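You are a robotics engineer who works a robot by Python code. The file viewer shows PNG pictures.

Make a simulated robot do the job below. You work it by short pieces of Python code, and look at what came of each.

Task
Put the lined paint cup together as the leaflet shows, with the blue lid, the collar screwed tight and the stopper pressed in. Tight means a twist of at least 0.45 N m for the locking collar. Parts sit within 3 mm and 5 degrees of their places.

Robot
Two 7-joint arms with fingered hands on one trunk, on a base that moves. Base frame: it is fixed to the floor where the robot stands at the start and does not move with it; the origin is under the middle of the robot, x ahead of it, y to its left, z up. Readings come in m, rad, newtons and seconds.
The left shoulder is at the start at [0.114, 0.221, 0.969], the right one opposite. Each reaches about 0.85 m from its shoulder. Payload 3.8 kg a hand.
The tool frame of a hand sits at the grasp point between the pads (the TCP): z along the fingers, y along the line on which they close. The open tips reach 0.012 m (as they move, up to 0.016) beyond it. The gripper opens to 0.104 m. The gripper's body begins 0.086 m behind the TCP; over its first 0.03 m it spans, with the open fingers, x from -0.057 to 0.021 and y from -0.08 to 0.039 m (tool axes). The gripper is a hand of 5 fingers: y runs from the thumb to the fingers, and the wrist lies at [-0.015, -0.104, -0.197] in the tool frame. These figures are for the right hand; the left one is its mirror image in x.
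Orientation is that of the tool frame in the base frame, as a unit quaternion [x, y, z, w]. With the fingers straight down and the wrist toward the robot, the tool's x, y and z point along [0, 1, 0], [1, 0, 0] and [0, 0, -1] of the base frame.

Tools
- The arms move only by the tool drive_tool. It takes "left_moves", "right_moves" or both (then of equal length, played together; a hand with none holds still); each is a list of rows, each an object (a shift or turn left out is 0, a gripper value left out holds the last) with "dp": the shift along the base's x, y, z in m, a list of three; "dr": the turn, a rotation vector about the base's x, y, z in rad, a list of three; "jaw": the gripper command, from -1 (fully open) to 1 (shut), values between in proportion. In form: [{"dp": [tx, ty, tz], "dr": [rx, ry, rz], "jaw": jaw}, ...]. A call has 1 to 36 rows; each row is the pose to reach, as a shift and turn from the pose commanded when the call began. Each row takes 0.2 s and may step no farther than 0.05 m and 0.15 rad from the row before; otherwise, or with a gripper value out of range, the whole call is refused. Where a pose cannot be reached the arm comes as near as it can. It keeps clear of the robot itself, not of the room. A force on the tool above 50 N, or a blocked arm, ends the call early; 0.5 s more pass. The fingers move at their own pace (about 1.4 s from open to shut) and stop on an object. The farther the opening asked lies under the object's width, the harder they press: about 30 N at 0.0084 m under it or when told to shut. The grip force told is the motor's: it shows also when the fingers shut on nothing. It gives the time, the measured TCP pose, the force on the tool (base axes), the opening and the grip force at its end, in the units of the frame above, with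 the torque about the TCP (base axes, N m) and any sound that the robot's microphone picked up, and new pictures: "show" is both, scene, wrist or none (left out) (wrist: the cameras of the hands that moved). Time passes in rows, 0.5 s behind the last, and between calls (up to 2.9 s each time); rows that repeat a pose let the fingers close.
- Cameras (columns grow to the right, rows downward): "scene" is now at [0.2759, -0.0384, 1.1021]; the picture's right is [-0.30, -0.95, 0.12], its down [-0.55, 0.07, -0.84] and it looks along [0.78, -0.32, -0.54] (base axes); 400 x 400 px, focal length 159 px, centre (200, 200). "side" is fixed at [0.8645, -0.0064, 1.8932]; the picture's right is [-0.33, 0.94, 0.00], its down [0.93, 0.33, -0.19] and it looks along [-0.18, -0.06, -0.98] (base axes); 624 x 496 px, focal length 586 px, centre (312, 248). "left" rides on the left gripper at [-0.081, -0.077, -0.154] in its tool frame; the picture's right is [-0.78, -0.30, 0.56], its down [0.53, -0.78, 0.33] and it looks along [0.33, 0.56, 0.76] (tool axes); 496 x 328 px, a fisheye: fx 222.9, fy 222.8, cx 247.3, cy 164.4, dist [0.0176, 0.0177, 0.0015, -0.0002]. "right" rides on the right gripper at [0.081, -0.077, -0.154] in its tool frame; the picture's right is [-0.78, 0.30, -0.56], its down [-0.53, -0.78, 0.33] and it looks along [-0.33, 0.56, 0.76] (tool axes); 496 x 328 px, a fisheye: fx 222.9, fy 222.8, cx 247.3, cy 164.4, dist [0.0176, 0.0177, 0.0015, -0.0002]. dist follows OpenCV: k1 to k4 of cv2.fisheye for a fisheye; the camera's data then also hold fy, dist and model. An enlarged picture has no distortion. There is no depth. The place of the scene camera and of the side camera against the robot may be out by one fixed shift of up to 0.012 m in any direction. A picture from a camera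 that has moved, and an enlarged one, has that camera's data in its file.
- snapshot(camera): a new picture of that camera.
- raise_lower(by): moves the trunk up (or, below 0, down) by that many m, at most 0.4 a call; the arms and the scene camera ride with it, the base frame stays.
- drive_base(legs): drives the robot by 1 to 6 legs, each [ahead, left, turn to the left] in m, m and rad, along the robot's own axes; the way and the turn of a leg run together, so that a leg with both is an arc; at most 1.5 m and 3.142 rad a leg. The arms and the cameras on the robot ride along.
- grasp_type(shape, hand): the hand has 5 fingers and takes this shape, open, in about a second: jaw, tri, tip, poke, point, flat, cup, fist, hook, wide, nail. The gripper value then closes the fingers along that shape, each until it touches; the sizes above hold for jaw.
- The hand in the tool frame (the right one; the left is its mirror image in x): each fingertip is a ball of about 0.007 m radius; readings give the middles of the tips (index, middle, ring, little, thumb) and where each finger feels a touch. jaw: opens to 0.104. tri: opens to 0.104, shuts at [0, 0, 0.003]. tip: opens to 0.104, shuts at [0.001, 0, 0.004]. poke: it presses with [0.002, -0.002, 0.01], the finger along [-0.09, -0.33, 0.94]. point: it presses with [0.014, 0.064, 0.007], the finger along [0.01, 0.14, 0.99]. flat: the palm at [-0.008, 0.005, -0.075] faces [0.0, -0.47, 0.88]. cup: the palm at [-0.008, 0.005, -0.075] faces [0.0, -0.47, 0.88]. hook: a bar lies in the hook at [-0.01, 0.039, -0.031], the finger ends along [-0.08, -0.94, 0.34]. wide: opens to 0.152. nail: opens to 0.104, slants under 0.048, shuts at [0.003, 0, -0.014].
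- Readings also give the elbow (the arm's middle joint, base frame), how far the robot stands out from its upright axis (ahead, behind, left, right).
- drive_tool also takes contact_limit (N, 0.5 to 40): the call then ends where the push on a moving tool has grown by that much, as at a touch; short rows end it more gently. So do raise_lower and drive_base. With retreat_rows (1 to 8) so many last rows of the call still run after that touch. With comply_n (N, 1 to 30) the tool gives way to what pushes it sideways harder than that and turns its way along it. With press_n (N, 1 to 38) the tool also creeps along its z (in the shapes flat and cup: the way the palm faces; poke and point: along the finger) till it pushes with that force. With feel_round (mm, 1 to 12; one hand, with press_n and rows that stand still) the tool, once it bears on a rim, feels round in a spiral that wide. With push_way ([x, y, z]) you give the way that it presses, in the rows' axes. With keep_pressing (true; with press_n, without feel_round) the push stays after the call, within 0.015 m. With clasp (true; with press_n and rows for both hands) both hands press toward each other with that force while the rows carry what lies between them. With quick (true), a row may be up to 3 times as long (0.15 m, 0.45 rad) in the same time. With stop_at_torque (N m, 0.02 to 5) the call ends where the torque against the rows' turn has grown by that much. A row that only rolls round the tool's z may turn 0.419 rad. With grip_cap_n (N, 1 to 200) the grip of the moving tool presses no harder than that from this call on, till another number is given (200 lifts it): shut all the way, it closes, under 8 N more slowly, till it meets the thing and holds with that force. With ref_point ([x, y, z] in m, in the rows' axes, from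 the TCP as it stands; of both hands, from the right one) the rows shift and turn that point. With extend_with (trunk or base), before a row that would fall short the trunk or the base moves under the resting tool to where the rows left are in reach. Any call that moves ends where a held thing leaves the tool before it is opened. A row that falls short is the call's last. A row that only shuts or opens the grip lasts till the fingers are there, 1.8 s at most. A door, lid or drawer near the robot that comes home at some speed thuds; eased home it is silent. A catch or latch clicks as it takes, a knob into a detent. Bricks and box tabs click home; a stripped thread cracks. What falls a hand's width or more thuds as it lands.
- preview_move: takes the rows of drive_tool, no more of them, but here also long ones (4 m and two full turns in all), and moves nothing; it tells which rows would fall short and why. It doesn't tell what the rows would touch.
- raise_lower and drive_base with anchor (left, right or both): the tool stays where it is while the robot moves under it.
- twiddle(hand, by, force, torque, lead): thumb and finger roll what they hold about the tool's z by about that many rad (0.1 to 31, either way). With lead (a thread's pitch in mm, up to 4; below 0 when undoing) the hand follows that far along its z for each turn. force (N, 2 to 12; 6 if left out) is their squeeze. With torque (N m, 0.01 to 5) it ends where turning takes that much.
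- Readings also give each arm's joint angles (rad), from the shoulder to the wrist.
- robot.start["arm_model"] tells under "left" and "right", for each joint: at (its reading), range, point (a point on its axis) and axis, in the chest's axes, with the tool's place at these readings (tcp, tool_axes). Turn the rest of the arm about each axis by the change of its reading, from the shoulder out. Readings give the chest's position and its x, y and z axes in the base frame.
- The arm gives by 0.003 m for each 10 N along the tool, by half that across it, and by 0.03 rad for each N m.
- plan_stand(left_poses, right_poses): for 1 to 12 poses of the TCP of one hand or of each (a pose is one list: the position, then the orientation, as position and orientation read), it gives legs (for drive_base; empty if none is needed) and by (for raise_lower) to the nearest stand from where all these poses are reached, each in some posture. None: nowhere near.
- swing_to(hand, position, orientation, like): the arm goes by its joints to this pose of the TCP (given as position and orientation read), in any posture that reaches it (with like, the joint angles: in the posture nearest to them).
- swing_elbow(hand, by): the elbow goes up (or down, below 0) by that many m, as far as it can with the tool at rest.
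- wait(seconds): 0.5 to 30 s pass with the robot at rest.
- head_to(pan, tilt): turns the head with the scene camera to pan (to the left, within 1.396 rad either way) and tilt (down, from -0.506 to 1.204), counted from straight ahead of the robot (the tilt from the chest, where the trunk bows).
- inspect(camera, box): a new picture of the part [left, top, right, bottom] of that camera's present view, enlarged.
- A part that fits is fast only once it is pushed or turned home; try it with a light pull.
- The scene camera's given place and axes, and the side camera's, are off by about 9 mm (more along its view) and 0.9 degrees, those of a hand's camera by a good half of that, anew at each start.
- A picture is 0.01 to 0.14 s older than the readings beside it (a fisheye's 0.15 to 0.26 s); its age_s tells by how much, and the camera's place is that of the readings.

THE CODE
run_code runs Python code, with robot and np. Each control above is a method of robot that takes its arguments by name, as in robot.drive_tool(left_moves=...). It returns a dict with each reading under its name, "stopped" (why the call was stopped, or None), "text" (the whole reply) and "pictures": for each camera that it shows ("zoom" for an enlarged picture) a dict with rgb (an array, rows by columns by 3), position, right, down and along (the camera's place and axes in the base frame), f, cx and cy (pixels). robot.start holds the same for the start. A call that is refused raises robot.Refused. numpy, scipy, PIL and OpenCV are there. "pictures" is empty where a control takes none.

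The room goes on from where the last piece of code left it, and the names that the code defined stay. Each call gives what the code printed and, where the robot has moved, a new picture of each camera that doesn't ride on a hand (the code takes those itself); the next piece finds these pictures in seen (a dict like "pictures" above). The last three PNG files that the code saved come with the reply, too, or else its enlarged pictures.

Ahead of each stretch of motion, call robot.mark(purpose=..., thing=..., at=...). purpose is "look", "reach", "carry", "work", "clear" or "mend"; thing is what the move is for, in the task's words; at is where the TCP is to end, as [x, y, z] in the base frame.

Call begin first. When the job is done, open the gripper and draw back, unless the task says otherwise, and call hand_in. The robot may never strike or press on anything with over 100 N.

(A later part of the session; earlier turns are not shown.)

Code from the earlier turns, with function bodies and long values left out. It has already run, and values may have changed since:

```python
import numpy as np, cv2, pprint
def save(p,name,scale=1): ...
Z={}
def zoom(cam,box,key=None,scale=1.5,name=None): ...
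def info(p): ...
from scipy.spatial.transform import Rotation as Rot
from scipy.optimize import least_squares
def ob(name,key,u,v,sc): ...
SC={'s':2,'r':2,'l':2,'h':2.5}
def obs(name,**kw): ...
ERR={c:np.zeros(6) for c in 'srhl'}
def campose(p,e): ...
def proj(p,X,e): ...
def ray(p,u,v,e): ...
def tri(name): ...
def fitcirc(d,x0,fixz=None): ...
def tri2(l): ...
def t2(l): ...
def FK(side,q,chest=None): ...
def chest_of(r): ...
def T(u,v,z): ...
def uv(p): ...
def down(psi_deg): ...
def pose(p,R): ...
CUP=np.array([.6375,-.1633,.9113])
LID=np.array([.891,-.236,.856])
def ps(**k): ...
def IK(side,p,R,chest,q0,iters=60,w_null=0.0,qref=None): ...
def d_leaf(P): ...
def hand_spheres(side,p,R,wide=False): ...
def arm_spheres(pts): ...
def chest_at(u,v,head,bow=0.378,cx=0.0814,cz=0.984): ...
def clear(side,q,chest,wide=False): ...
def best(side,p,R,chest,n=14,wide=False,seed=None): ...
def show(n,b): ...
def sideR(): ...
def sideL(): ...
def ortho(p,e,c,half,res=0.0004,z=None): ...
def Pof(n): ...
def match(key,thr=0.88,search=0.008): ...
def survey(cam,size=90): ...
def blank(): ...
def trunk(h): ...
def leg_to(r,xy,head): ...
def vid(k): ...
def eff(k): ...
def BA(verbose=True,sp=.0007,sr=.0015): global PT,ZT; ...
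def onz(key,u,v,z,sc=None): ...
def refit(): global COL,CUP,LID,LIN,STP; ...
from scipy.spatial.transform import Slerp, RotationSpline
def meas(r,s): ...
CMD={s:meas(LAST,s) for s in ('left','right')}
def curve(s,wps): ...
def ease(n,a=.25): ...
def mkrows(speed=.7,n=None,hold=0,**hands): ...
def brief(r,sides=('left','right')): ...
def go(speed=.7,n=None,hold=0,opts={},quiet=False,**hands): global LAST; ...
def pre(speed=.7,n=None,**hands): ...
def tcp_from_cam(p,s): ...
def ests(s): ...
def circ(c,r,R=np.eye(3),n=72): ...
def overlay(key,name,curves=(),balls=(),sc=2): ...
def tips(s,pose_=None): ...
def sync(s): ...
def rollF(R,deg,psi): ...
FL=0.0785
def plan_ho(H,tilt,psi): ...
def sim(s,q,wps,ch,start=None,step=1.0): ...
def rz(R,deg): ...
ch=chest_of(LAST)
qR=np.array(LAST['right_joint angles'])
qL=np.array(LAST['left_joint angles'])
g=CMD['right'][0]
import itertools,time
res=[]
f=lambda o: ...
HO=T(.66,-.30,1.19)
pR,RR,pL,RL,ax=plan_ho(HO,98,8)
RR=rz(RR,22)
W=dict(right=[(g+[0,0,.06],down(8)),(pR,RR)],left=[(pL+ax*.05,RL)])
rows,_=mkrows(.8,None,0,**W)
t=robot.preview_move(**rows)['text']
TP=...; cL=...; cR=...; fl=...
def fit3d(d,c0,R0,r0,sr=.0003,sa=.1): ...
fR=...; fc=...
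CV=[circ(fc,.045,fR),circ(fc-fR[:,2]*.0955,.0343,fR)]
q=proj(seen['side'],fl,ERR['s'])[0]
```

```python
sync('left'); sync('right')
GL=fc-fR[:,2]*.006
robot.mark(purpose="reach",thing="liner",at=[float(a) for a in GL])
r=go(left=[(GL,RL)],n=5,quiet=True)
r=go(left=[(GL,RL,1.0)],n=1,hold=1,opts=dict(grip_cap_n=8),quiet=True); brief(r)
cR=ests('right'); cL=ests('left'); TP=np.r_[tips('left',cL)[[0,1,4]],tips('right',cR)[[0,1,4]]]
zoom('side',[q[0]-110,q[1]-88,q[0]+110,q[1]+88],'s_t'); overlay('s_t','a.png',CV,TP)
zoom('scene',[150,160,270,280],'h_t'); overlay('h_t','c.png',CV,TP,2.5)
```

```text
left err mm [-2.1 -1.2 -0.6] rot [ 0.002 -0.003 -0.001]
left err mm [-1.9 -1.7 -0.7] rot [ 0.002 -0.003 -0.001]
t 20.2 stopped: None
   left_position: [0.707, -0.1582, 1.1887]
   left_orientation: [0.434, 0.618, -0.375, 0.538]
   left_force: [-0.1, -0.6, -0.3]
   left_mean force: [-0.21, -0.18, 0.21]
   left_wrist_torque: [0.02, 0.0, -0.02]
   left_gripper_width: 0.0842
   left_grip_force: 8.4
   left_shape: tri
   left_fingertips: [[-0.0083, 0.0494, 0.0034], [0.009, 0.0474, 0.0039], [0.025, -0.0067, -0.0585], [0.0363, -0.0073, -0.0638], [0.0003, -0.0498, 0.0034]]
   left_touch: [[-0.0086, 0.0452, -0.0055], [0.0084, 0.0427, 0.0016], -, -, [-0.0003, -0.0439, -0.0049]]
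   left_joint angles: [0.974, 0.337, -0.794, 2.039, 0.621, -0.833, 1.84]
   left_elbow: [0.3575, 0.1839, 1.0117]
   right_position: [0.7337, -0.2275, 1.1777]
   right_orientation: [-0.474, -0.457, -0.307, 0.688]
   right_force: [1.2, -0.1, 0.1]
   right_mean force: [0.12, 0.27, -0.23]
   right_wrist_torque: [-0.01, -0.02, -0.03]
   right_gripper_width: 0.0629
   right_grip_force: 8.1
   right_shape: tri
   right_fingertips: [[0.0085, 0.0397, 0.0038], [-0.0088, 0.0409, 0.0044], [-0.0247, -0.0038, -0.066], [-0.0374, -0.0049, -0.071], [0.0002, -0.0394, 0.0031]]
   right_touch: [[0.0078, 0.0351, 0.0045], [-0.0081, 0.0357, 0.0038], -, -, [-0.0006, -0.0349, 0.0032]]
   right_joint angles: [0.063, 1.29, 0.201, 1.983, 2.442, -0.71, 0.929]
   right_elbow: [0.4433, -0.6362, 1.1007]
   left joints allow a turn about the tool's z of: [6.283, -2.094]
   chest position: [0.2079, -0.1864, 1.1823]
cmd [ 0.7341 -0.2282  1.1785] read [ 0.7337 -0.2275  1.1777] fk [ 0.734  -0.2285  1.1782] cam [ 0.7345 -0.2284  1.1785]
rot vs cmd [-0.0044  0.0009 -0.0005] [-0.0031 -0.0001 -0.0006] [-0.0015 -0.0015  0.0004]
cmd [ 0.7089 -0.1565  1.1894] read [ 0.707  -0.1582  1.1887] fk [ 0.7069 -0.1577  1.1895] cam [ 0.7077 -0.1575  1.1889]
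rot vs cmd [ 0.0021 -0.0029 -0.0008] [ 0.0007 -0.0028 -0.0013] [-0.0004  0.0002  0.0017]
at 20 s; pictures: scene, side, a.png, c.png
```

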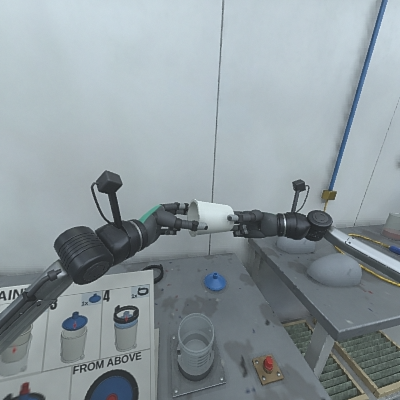

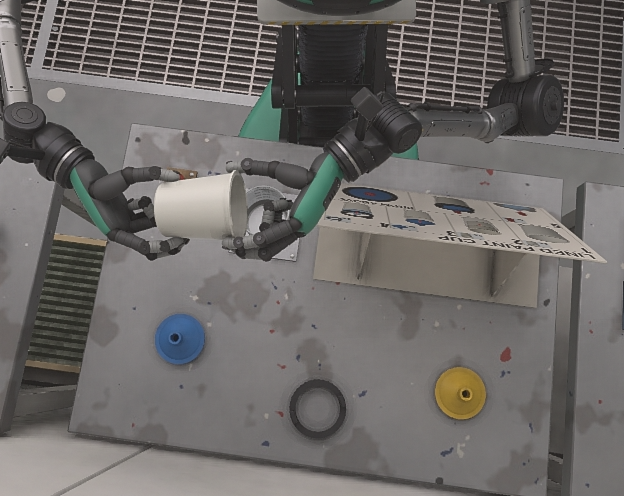

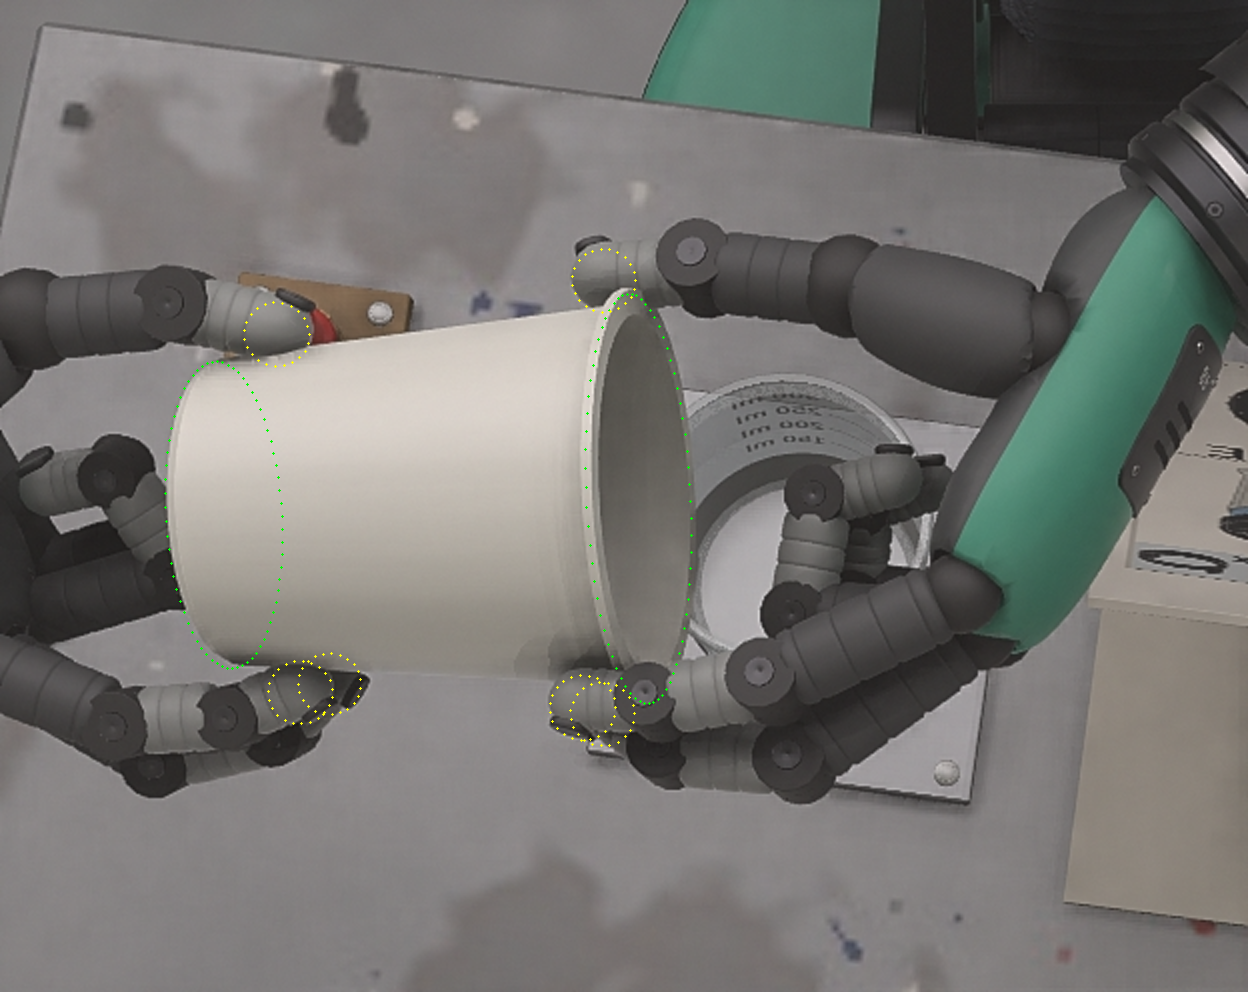

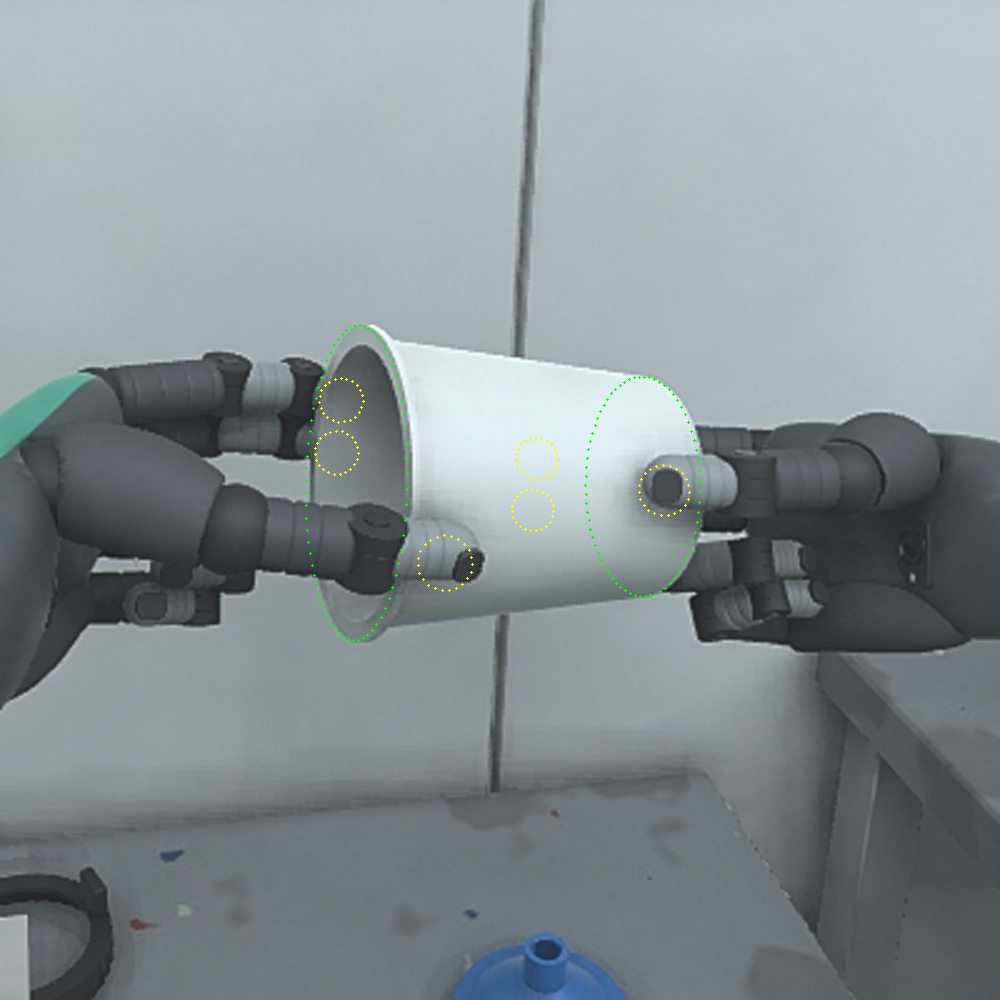

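```python
sync('left'); sync('right')
pr,Rr=CMD['right']; pl,Rl=CMD['left']
def handgap(PO,held=None):
    m=9
    for i in range(len(PO['left'][0])):
        a,ra=hand_spheres('left',PO['left'][0][i],PO['left'][1][i]); b,rb=hand_spheres('right',PO['right'][0][i],PO['right'][1][i])
        if held is not None:
            c=np.array([PO['left'][0][i]+PO['left'][1][i][:,2]*z for z in held[0]]); a=np.r_[a,c]; ra=np.r_[ra,held[1]]
        d=(np.linalg.norm(a[:,None]-b[None],axis=2)-ra[:,None]-rb[None]).min(); m=min(m,d)
    return m
old=CMD['right']; CMD['right']=(pr-ax*.04,Rr)
W=dict(left=[(CUP+[0,0,.115],down(-20))],right=[(LID+T(0,-.01,.09),down(20),0.0)])
rows,PO=mkrows(.75,None,0,**W); print('gap',handgap(PO,([.02,.06],[.042,.04])))
CMD['right']=old
W=dict(left=[(pl+(CUP+[0,0,.115]-pl)*.03,Rl),(CUP+[0,0,.115],down(-20))],right=[(pr-ax*.04,Rr),(LID+T(0,-.01,.09),down(20),0.0)])
pre(speed=.75,**W); blank()
```

```text
gap 0.022789218885983245
22 rows: every row is in reach
left fingertips at the last pose, as now bent (base frame): [[0.687, -0.184, 1.02], [0.687, -0.165, 1.02], [0.636, -0.142, 1.082], [0.636, -0.131, 1.088], [0.59, -0.161, 1.021]]
right fingertips at the last pose, as now bent (base frame): [[0.926, -0.223, 0.941], [0.937, -0.237, 0.941], [0.908, -0.274, 1.011], [0.913, -0.285, 1.016], [0.864, -0.272, 0.942]]
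left {'leaf': 0.031, 'wall': 0.284, 'head': 0.146} marg 0.42 err 0.0002 q [ 1.52  0.19 -1.32  1.9   0.9  -1.55  1.11] elb [0.4542 0.0682 1.1396]
right {'leaf': 0.183, 'wall': 0.103, 'head': 0.339} marg 0.4 err 0.0001 q [ 1.12  0.91 -0.87  1.47  1.08 -1.13  0.22] elb [ 0.441  -0.6285  1.0897]
at 20 s; pictures: scene, side, z.png
```

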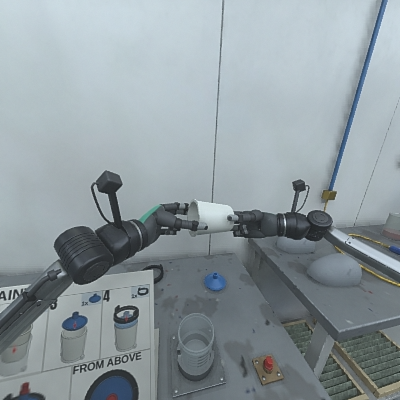

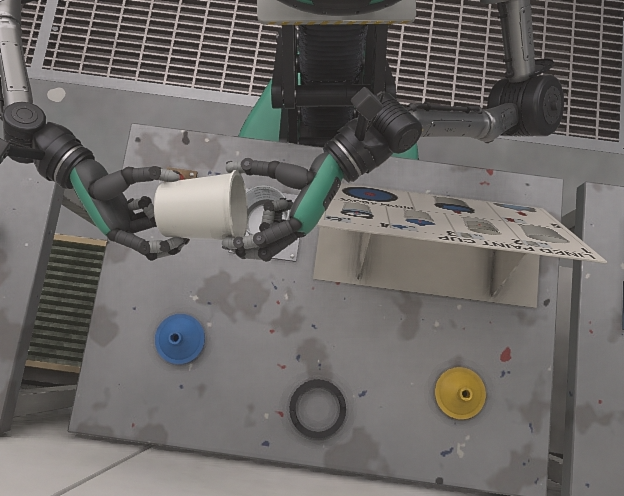

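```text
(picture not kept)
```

```python
robot.mark(purpose="clear",thing="liner",at=[float(a) for a in pr-ax*.055])
r=go(right=[(pr,Rr,-0.9)],n=1,quiet=True); print(r['right_gripper_width'],r.get('left_touch'),r['left_gripper_width'])
def slerp(A,B,t): return Slerp([0,1],Rot.from_matrix(np.array([A,B])))(t).as_matrix()
if r['left_grip_force']>5 and r['left_gripper_width']>.078:
    r=go(right=[(pr-ax*.055,Rr)],n=3,quiet=True); print(r.get('left_touch'),r['left_gripper_width'])
    W=dict(left=[(T(.605,-.305,1.13),slerp(Rl,down(-20),.62)),(CUP+[0,0,.112],down(-20))],right=[(LID+T(0,-.01,.09),down(20),0.0)])
    rows,PO=mkrows(.75,None,0,**W); print('gap',handgap(PO,([.02,.06],[.042,.04]))); pre(speed=.75,**W)
    robot.mark(purpose="carry",thing="liner",at=[float(a) for a in CUP+[0,0,.008]])
    r=go(speed=.75,**W)
    cL=ests('left'); TP=tips('left',cL)[[0,1,4]]
    fl=cL[0]-cL[1][:,2]*.006; CV=[circ(fl,.045,cL[1]),circ(fl+cL[1][:,2]*.0955,.0343,cL[1]),circ(CUP,.0455)]
    q=proj(seen['side'],CUP+[0,0,.05],ERR['s'])[0]; zoom('side',[q[0]-65,q[1]-52,q[0]+65,q[1]+52],'s_t'); overlay('s_t','a.png',CV,TP)
    zoom('left',[170,110,350,290],'l_t'); overlay('l_t','b.png',CV,TP)
    q=proj(seen['scene'],CUP+[0,0,.05],ERR['h'])[0]; zoom('scene',[q[0]-50,q[1]-50,q[0]+50,q[1]+50],'h_t'); overlay('h_t','c.png',CV,TP,2.5)
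```

```text
right err mm [-0.7  0.7 -0.4] rot [ 0.002 -0.001  0.   ]
0.0964 [[-0.0083, 0.0441, -0.0054], [0.0089, 0.0423, 0.0021], None, None, [0.0002, -0.0442, -0.0049]] 0.0828
right err mm [ 0.4 -2.1  0.1] rot [ 0.002 -0.001  0.   ]
[[-0.0074, 0.0443, -0.0056], [0.0094, 0.042, 0.0021], None, None, [0.0002, -0.0444, -0.0054]] 0.0828
gap 0.03072494257786941
21 rows: every row is in reach
left fingertips at the last pose, as now bent (base frame): [[0.687, -0.184, 1.017], [0.687, -0.165, 1.017], [0.639, -0.143, 1.087], [0.638, -0.131, 1.092], [0.591, -0.162, 1.018]]
right fingertips at the last pose, as now bent (base frame): [[0.94, -0.214, 0.94], [0.949, -0.228, 0.94], [0.905, -0.276, 1.0], [0.91, -0.286, 1.007], [0.849, -0.282, 0.943]]
left {'leaf': 0.067, 'wall': 0.283, 'head': 0.13} marg 0.47 err 0.0001 q [ 1.55  0.2  -1.35  1.9   0.92 -1.53  1.12] elb [0.4544 0.0705 1.146 ]
right {'leaf': 0.183, 'wall': 0.103, 'head': 0.366} marg 0.42 err 0.0001 q [ 1.09  0.9  -0.83  1.47  1.06 -1.14  0.21] elb [ 0.4408 -0.6264  1.0851]
left err mm [-0.4  0.4 -0.4] rot [-0.002 -0.001 -0.002]
right err mm [0.  1.3 1.2] rot [0.002 0.003 0.001]
t 28.3 stopped: None
   left_position: [0.6384, -0.1677, 1.0207]
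   left_orientation: [0.755, 0.656, 0.0, 0.001]
   left_force: [0.4, 0.8, 0.4]
   left_wrist_torque: [0.0, -0.01, -0.01]
   left_gripper_width: 0.0828
   left_grip_force: 8.2
   left_shape: tri
   left_fingertips: [[-0.0083, 0.0494, 0.0034], [0.009, 0.0474, 0.0039], [0.025, -0.0035, -0.0661], [0.0372, -0.0061, -0.0717], [0.0001, -0.0492, 0.0026]]
   left_touch: [[-0.0085, 0.0441, -0.005], [0.0092, 0.0426, 0.0019], -, -, [-0.0001, -0.0437, -0.0049]]
   left_joint angles: [1.548, 0.208, -1.351, 1.902, 0.92, -1.524, 1.129]
   left_elbow: [0.4297, 0.1629, 1.1482]
   right_position: [0.8974, -0.25, 0.9448]
   right_orientation: [0.484, 0.875, 0.0, -0.002]
   right_force: [-0.7, -0.7, 0.6]
   right_wrist_torque: [0.0, -0.02, -0.02]
   right_gripper_width: 0.0524
   right_grip_force: 0.0
   right_shape: tri
   right_fingertips: [[0.0078, 0.033, 0.0032], [-0.0086, 0.0335, 0.0041], [-0.0249, -0.0066, -0.0557], [-0.0366, -0.0084, -0.0621], [0.0001, -0.0347, 0.003]]
   right_joint angles: [1.093, 0.895, -0.827, 1.468, 1.061, -1.148, 0.206]
   right_elbow: [0.5624, -0.5206, 1.0891]
   left joints allow a turn about the tool's z of: [2.793, -1.92]
   right joints allow a turn about the tool's z of: [2.094, -1.222]
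   chest position: [0.2077, -0.187, 1.1833]
cmd [ 0.6388 -0.1681  1.0211] read [ 0.6384 -0.1677  1.0207] fk [ 0.6386 -0.1672  1.0212] cam [ 0.6378 -0.1678  1.02  ]
rot vs cmd [-0.0015 -0.0013 -0.0015] [-0.0014  0.0003  0.0026] [-0.0036 -0.0015  0.0015]
at 28 s; pictures: scene, side, a.png, b.png, c.png
```

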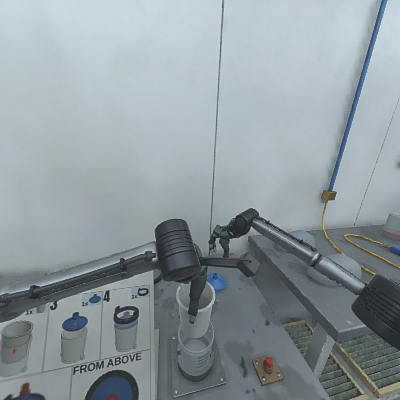

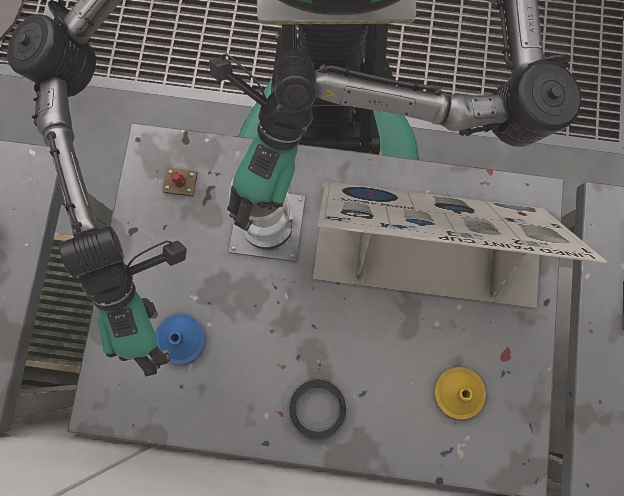

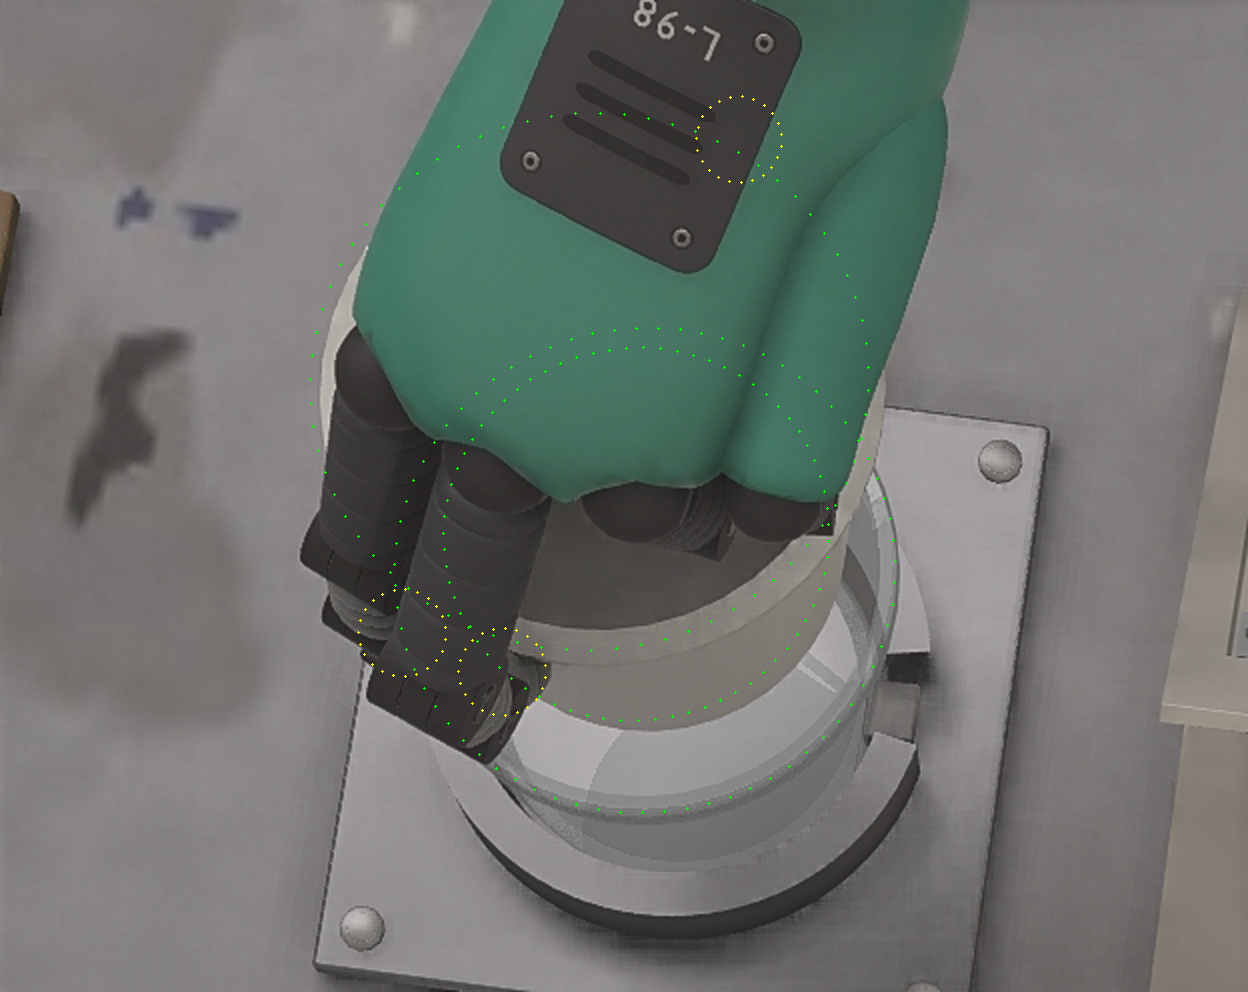

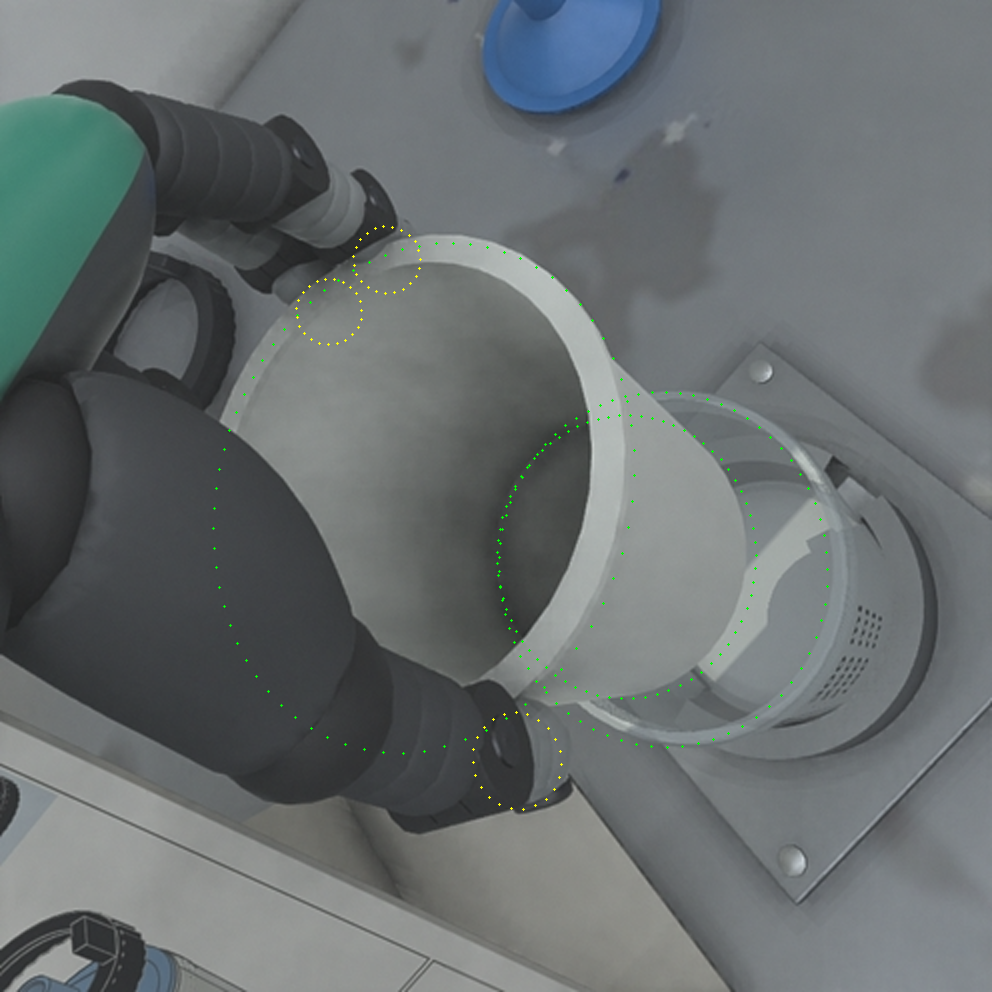

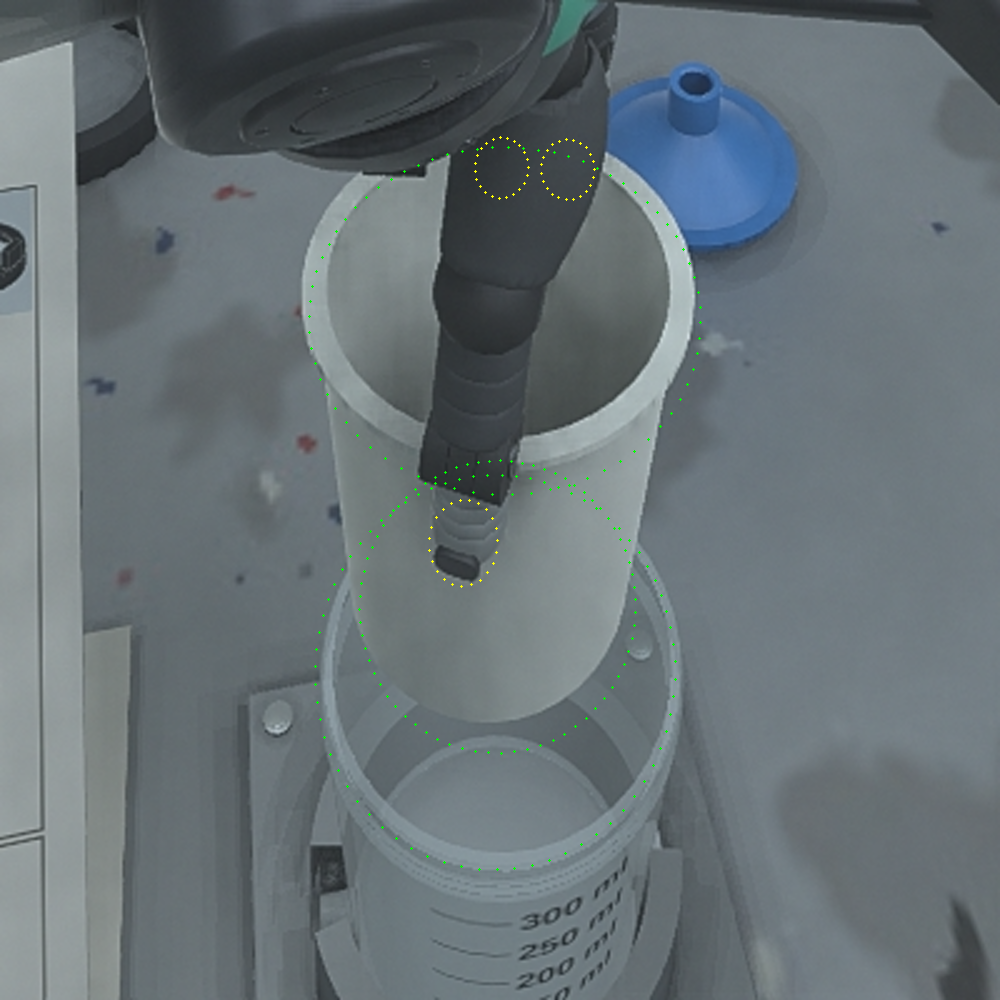

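```python
def fitrings(rings,c0,R0,sa=.1):
    # rings: list of (offset along axis, radius, {key:pts})
    def res(x):
        R=Rot.from_rotvec(R0@np.r_[x[3:5],0]).as_matrix()@R0; out=[]
        for off,rad,d in rings:
            for k,pts in d.items():
                C=proj(Z[k],circ(x[:3]+R[:,2]*off,rad,R,721),eff(k)); sc=SC[k[0]]
                dist=np.linalg.norm(campose(Z[k],eff(k))[0]-x[:3])
                for u,v in pts:
                    q=np.array([u,v])/sc; i=np.argmin(np.linalg.norm(C[:-1]-q,axis=1)); t=C[i+1]-C[i]; t/=np.linalg.norm(t)
                    out.append((t[0]*(q-C[i])[1]-t[1]*(q-C[i])[0])/Z[k]['f']*dist/.0005)
        return np.r_[out,x[3:5]/sa]
    s=least_squares(res,np.r_[c0,0,0],x_scale=[.001]*3+[.01]*2); x=s.x; R=Rot.from_rotvec(R0@np.r_[x[3:5],0]).as_matrix()@R0
    print('fit',x[:3],'axis',R[:,2],'res mm',np.round(s.fun[:-2]*.5,1)); return x[:3],R
fc,fR=fitrings([(0,.045,{'s_t':[(320,390),(884,400),(600,663),(790,595)],'l_t':[(450,235),(625,460),(570,290),(560,648),(240,375)],'h_t':[(303,290),(695,295),(540,458),(380,425)]}),
 (.0945,.0343,{'s_t':[(640,731),(780,672),(540,700)],'l_t':[(746,550),(640,693)],'h_t':[(495,722),(400,685),(590,680)]})],fl,cL[1])
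print('in left tool',(fc-cL[0])@cL[1],fR[:,2]@cL[1]); print('bottom',fc+fR[:,2]*.0945,'cup',CUP)
print(survey('left',100),survey('right',100)); BA(); refit(); blank()
```

```text
fit [ 0.6404 -0.1666  1.0295] axis [-0.0007  0.0019 -1.    ] res mm [ 1.8 -2.4 -0.1 -2.1  0.4 -2.6 -1.9 -2.5  1.7 -0.6  0.1  2.   1.6 -0.1 -0.3  0.8 -1.5 -0.9  1.4  1.3  0.5]
in left tool [ 0.0016  0.0024 -0.0095] [ 0.0052 -0.003   1.    ]
bottom [ 0.6403 -0.1664  0.935 ] cup [ 0.6388 -0.1681  0.9091]
29 37
s [ 0.0082 -0.0107 -0.0025 -0.0037 -0.001  -0.0074] [0.0027 0.0022 0.0024 0.0016 0.0023 0.002 ]
r [ 0.0051  0.0075  0.0052  0.      0.0022 -0.0001] [0.0016 0.0014 0.002  0.0014 0.0012 0.0017]
h [ 0.0026  0.007  -0.0167  0.0059  0.0112  0.0091] [0.0015 0.0019 0.0016 0.0013 0.0021 0.0015]
l [ 0.0001 -0.0013 -0.0051  0.0028 -0.002   0.0022] [0.0014 0.0014 0.0019 0.0015 0.0013 0.0018]
stop [ 0.6166 -0.358   0.843 ] [0.0016 0.0014 0.0022]
spout [ 0.8948 -0.2433  0.8524] [0.0016 0.0015 0.0022]
lintop [ 0.7816 -0.3512  0.8992] [0.0017 0.0015 0.0022]
tabL [0.8978 0.0713 0.8376] [0.0014 0.0014 0.0022]
tabR [0.9521 0.     0.8375] [0.0015 0.0015 0.0022]
ZT 0.802655957835873 cup [ 0.6375 -0.1695  0.8096]
h [ 0.1624 -0.0386  1.3495] 27 0.18 [ 0.3 -0.1  0.   0.4  0.5 -0.4]
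h [ 0.2759 -0.0384  1.1021] 24 0.24 [ 0.2  0.3  0.4 -0.7  0.4 -0.3]
h [ 0.3685 -0.1659  1.3501] 26 0.14 [-0.5 -0.2 -0.5  0.4 -0.7  0.9]
l [0.4241 0.0159 1.2194] 15 0.24 [-0.1 -0.   0.4 -0.3 -1.   0. ]
l [0.4261 0.0164 1.398 ] 51 0.4 [-0.   0.9 -0.7  0.8  0.7 -0.3]
l [ 0.5502 -0.237   1.1741] 29 0.21 [-1.4  0.2 -0.4  0.6 -1.7  0.8]
l [ 0.5968 -0.0233  1.3975] 50 0.33 [ 1.5 -1.1  0.5 -0.9  1.7 -0.4]
r [ 0.4035 -0.2721  1.2122] 30 0.53 [ 0.2 -0.9 -0.2  1.1 -0.3 -0.5]
r [ 0.4042 -0.2718  1.3904] 54 0.23 [ 0.4  1.4 -1.4 -1.1  0.6  0.6]
r [ 0.6768 -0.3005  1.3941] 63 0.42 [ 0.1 -0.   2.7 -0.9  0.7  0. ]
r [ 0.6834 -0.299   1.0955] 38 0.14 [-0.4 -0.1 -0.9  0.9 -0.3 -0.5]
r [ 0.7894 -0.2217  1.1008] 37 0.14 [-0.1  0.1  0.   0.  -0.5  0.4]
cup (array([ 0.6377, -0.1692,  0.9081,  0.0459]), np.float64(0.0003895032743750224))
col (array([0.9254, 0.0357, 0.82  , 0.0505]), np.float64(0.00016013718700978976))
[ 0.7816 -0.3512  0.8992] [ 0.8948 -0.2433  0.8524] [ 0.6166 -0.358   0.843 ] 0.802655957835873
at 28 s; pictures: z.png
```

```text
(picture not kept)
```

```python
sync('left')
P1=np.array([CUP[0]-.0012,CUP[1]-.001,.945])
robot.mark(purpose="carry",thing="liner",at=[float(P1[0]),float(P1[1]),0.92])
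r=go(left=[(P1+[0,0,.05],down(-20)),(P1,down(-20))],n=7,quiet=True); print(r['left_force'],r['left_touch'])
r=go(left=[(P1-[0,0,.027],down(-20))],n=6,opts=dict(contact_limit=2.5))
cL=ests('left'); TP=tips('left',cL)[[0,1,4]]
fl=cL[0]-cL[1][:,2]*.006; CV=[circ(CUP,.0455)]
zoom('left',[170,110,350,290],'l_t'); overlay('l_t','b.png',CV,TP)
q=proj(robot.snapshot(camera='scene')['pictures']['scene'],CUP,ERR['h'])[0]; zoom('scene',[q[0]-35,q[1]-35,q[0]+35,q[1]+35],'h_t'); overlay('h_t','c.png',CV,TP,2.5)
```

```text
left err mm [ 1.4 -0.8 -0.2] rot [ 0.008 -0.001 -0.   ]
[-0.6, 0.4, 0.0] [[-0.0072, 0.0442, -0.005], [0.008, 0.0421, 0.0032], None, None, [-0.0012, -0.044, -0.0053]]
left err mm [ 0.5 -1.3  1.7] rot [ 0.01   0.001 -0.   ]
t 32.0 stopped: None
   left_position: [0.637, -0.1715, 0.9197]
   left_orientation: [0.754, 0.656, 0.003, -0.004]
   left_force: [0.3, -0.7, 0.7]
   left_wrist_torque: [-0.04, 0.01, -0.03]
   left_gripper_width: 0.0851
   left_grip_force: 8.0
   left_shape: tri
   left_fingertips: [[-0.0084, 0.0493, 0.0037], [0.009, 0.0476, 0.0038], [0.025, -0.0035, -0.0661], [0.0372, -0.0061, -0.0717], [-0.0002, -0.0502, 0.0025]]
   left_touch: [[-0.0076, 0.0452, -0.0047], [0.0092, 0.0415, 0.0029], -, -, [-0.0002, -0.0444, -0.0049]]
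   left_joint angles: [1.401, 0.22, -1.524, 1.883, 0.716, -1.389, 1.189]
   left_elbow: [0.4186, 0.1653, 1.1022]
   left joints allow a turn about the tool's z of: [2.793, -1.92]
   chest position: [0.2076, -0.187, 1.1838]
cmd [ 0.6365 -0.1702  0.918 ] read [ 0.637  -0.1715  0.9197] fk [ 0.6369 -0.1707  0.9183] cam [ 0.6385 -0.1705  0.917 ]
rot vs cmd [ 0.01    0.0007 -0.0002] [0.0074 0.0037 0.0019] [0.0077 0.002  0.0012]
at 32 s; pictures: scene, side, b.png, c.png
```

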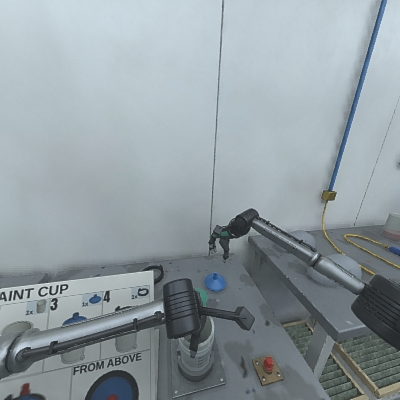

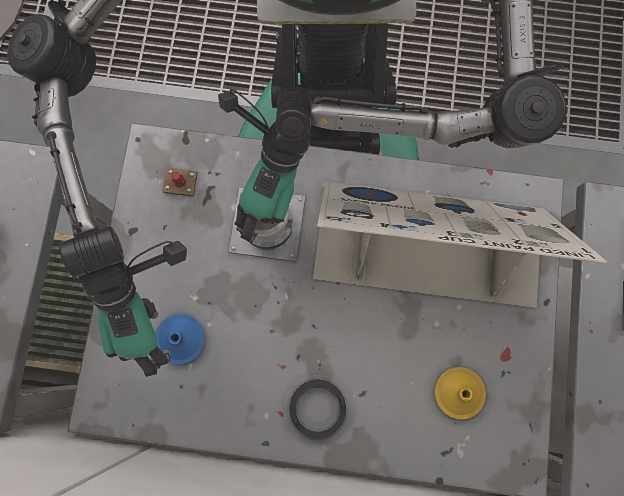

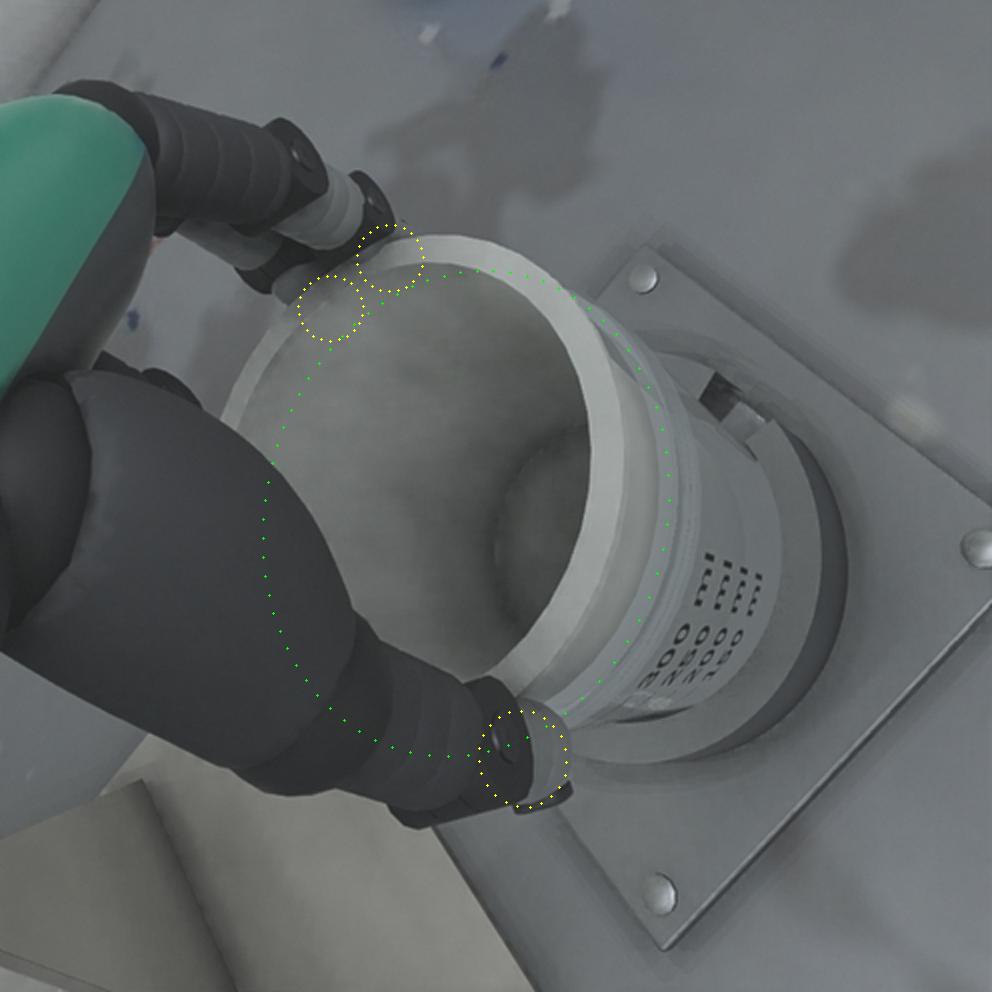

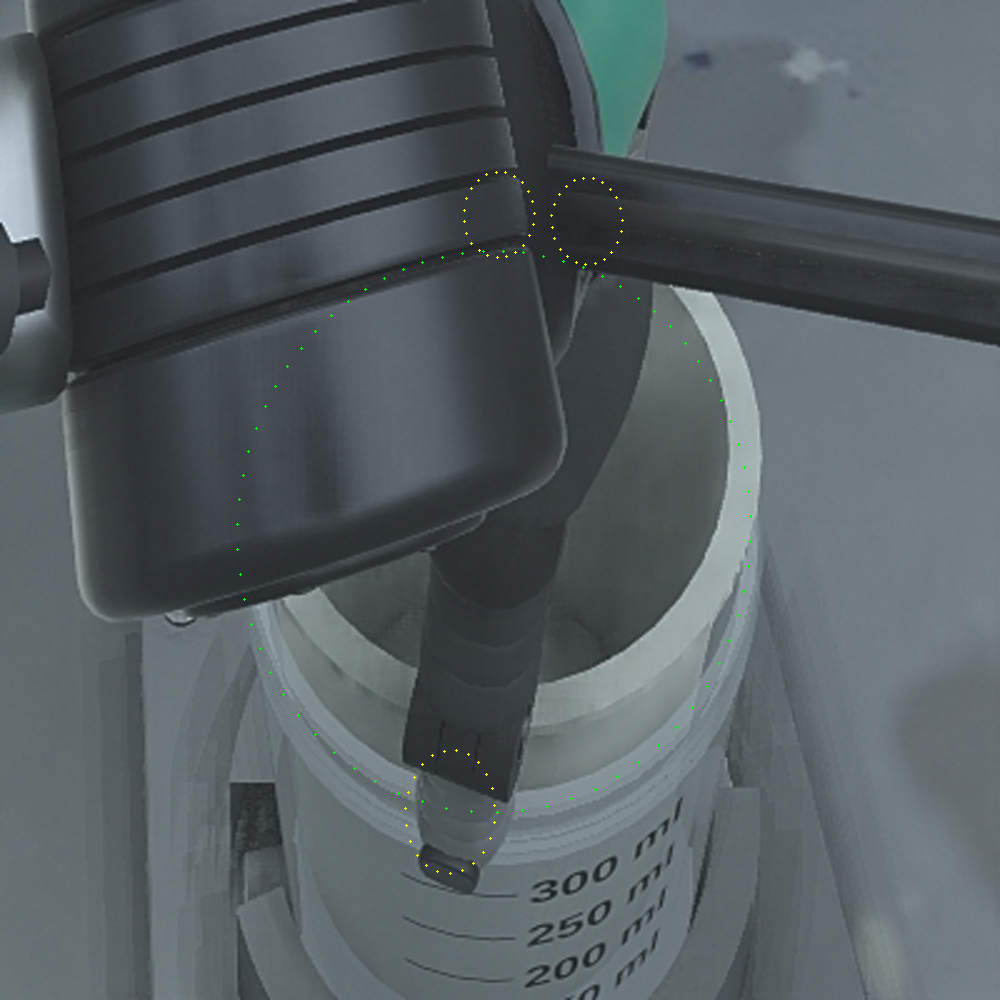

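```python
sync('right'); cR=CMD['right']
p=robot.snapshot(camera='right')['pictures']['right']; q=proj(p,LID-[0,0,.02],ERR['r'])[0]
zoom('right',[q[0]-55,q[1]-55,q[0]+55,q[1]+55],'r_t'); overlay('r_t','a.png',[circ(LID,.011),circ(LID-[0,0,.018],.011,n=24),circ(LID-[0,0,.0385],.0452)],tips('right',cR)[[0,1,4]])
pl,Rl=CMD['left']
WL=[(pl+[0,0,.045],Rl),(T(.51,-.2,1.04),down(-28)),(T(.47,.05,1.09),down(-35))]
pre(speed=.8,left=WL,right=[(LID+[0,0,.025],down(20)),(LID-[0,0,.005],down(20))])
```

```text
15 rows: left hand would fall short: row 10, 11, 12 (row 10: joint 4 at its end (1 is at the shoulder); short by 0.018 m and 0.0 rad; another posture of the arm reaches the last pose; with extend_with the robot looks for a place from which the rows are in reach)
left fingertips at the last pose, as now bent (base frame): [[0.492, 0.119, 1.086], [0.497, 0.137, 1.087], [0.456, 0.171, 1.157], [0.459, 0.183, 1.162], [0.404, 0.166, 1.088]]
right fingertips at the last pose, as now bent (base frame): [[0.918, -0.219, 0.842], [0.929, -0.234, 0.842], [0.902, -0.269, 0.902], [0.907, -0.279, 0.909], [0.866, -0.263, 0.844]]
left {'leaf': 0.023, 'wall': 0.341, 'head': 0.087} marg 0.0 err 0.006 q [ 1.38  1.7  -0.87  2.42  1.89 -1.16  0.02] elb [0.1205 0.2866 1.2024]
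right {'leaf': 0.175, 'wall': 0.103, 'head': 0.366} marg 0.86 err 0.0001 q [ 0.96  0.84 -0.88  1.38  0.98 -0.95  0.21] elb [ 0.4334 -0.6151  1.054 ]
at 32 s; pictures: scene, side, a.png
```

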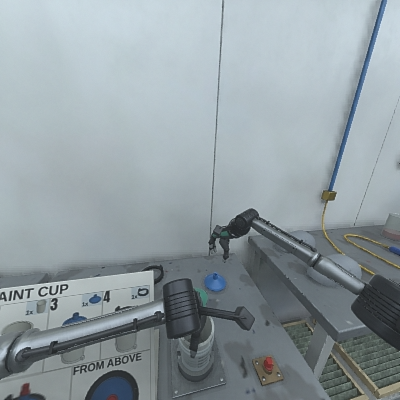

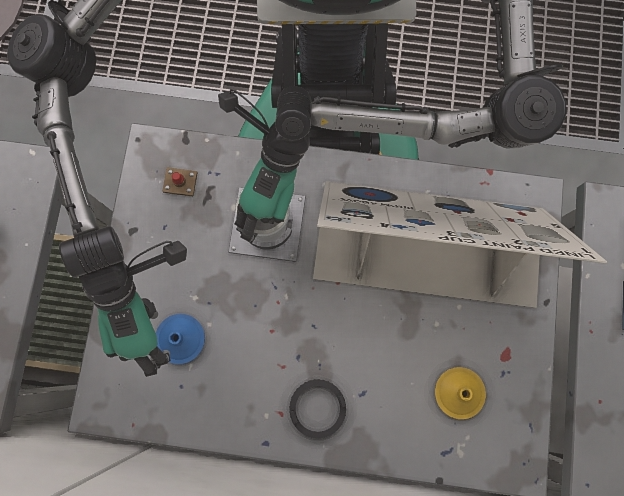

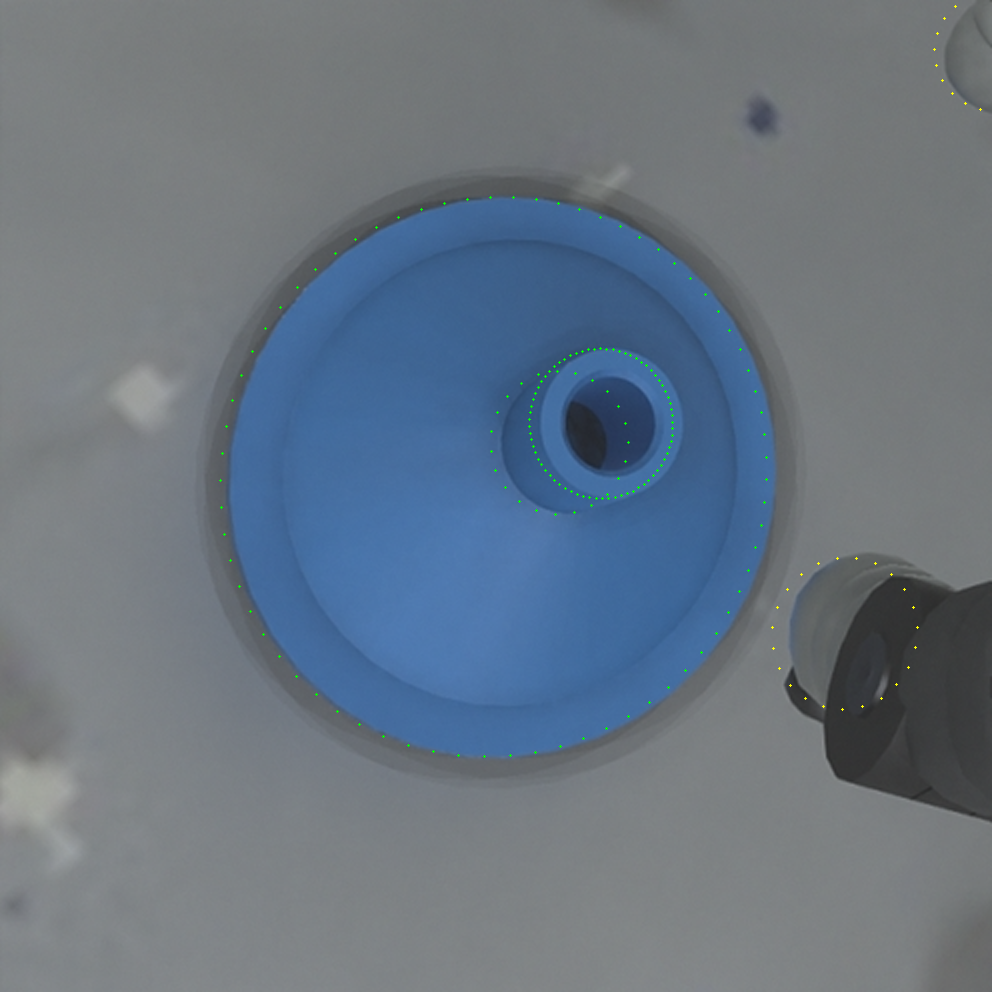

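```python
for WL in ([(pl+[0,0,.05],Rl),(T(.565,-.255,1.12),down(-25)),(T(.57,-.02,1.22),down(-30))],
           [(pl+[0,0,.05],Rl),(T(.57,-.27,1.12),rollF(down(-20),-20,0)),(T(.60,-.06,1.25),rollF(down(-10),-50,0))]):
    pre(speed=.8,left=WL,right=[(LID+[0,0,.025],down(20)),(LID-[0,0,.005],down(20))])
blank()
```

```text
15 rows: every row is in reach
left fingertips at the last pose, as now bent (base frame): [[0.607, 0.075, 1.216], [0.61, 0.093, 1.217], [0.567, 0.124, 1.287], [0.568, 0.136, 1.292], [0.515, 0.114, 1.218]]
right fingertips at the last pose, as now bent (base frame): [[0.918, -0.219, 0.842], [0.929, -0.234, 0.842], [0.902, -0.269, 0.902], [0.907, -0.279, 0.909], [0.866, -0.263, 0.844]]
left {'leaf': 0.052, 'wall': 0.341, 'head': 0.087} marg 0.28 err 0.0001 q [ 1.62  0.87 -0.74  1.95  1.58 -1.72  0.38] elb [0.3437 0.2356 1.1899]
right {'leaf': 0.175, 'wall': 0.103, 'head': 0.366} marg 0.86 err 0.0001 q [ 0.96  0.84 -0.88  1.38  0.98 -0.95  0.21] elb [ 0.4334 -0.6151  1.054 ]
15 rows: every row is in reach
left fingertips at the last pose, as now bent (base frame): [[0.649, 0.062, 1.261], [0.648, 0.074, 1.247], [0.587, 0.132, 1.274], [0.585, 0.143, 1.268], [0.551, 0.059, 1.242]]
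right fingertips at the last pose, as now bent (base frame): [[0.918, -0.219, 0.842], [0.929, -0.234, 0.842], [0.902, -0.269, 0.902], [0.907, -0.279, 0.909], [0.866, -0.263, 0.844]]
left {'leaf': 0.052, 'wall': 0.333, 'head': 0.106} marg 0.37 err 0.0001 q [ 1.22  0.96 -0.46  1.99  1.71 -1.21  0.92] elb [0.3072 0.2524 1.1241]
right {'leaf': 0.175, 'wall': 0.103, 'head': 0.366} marg 0.86 err 0.0001 q [ 0.96  0.84 -0.88  1.38  0.98 -0.95  0.21] elb [ 0.4334 -0.6151  1.054 ]
at 32 s; pictures: scene, side, z.png
```

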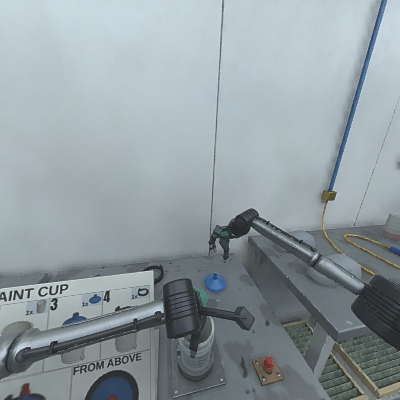

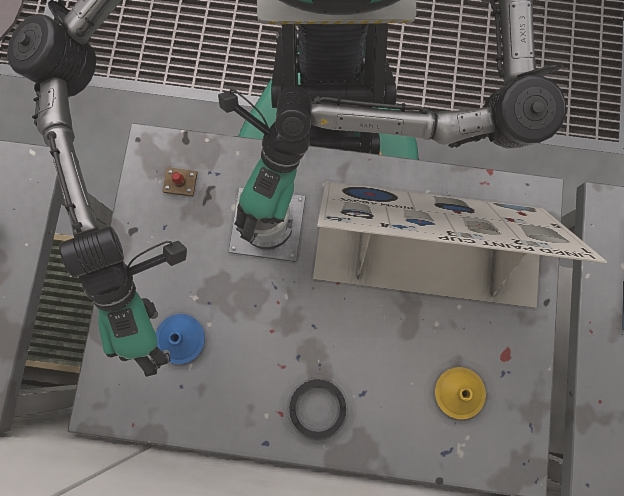

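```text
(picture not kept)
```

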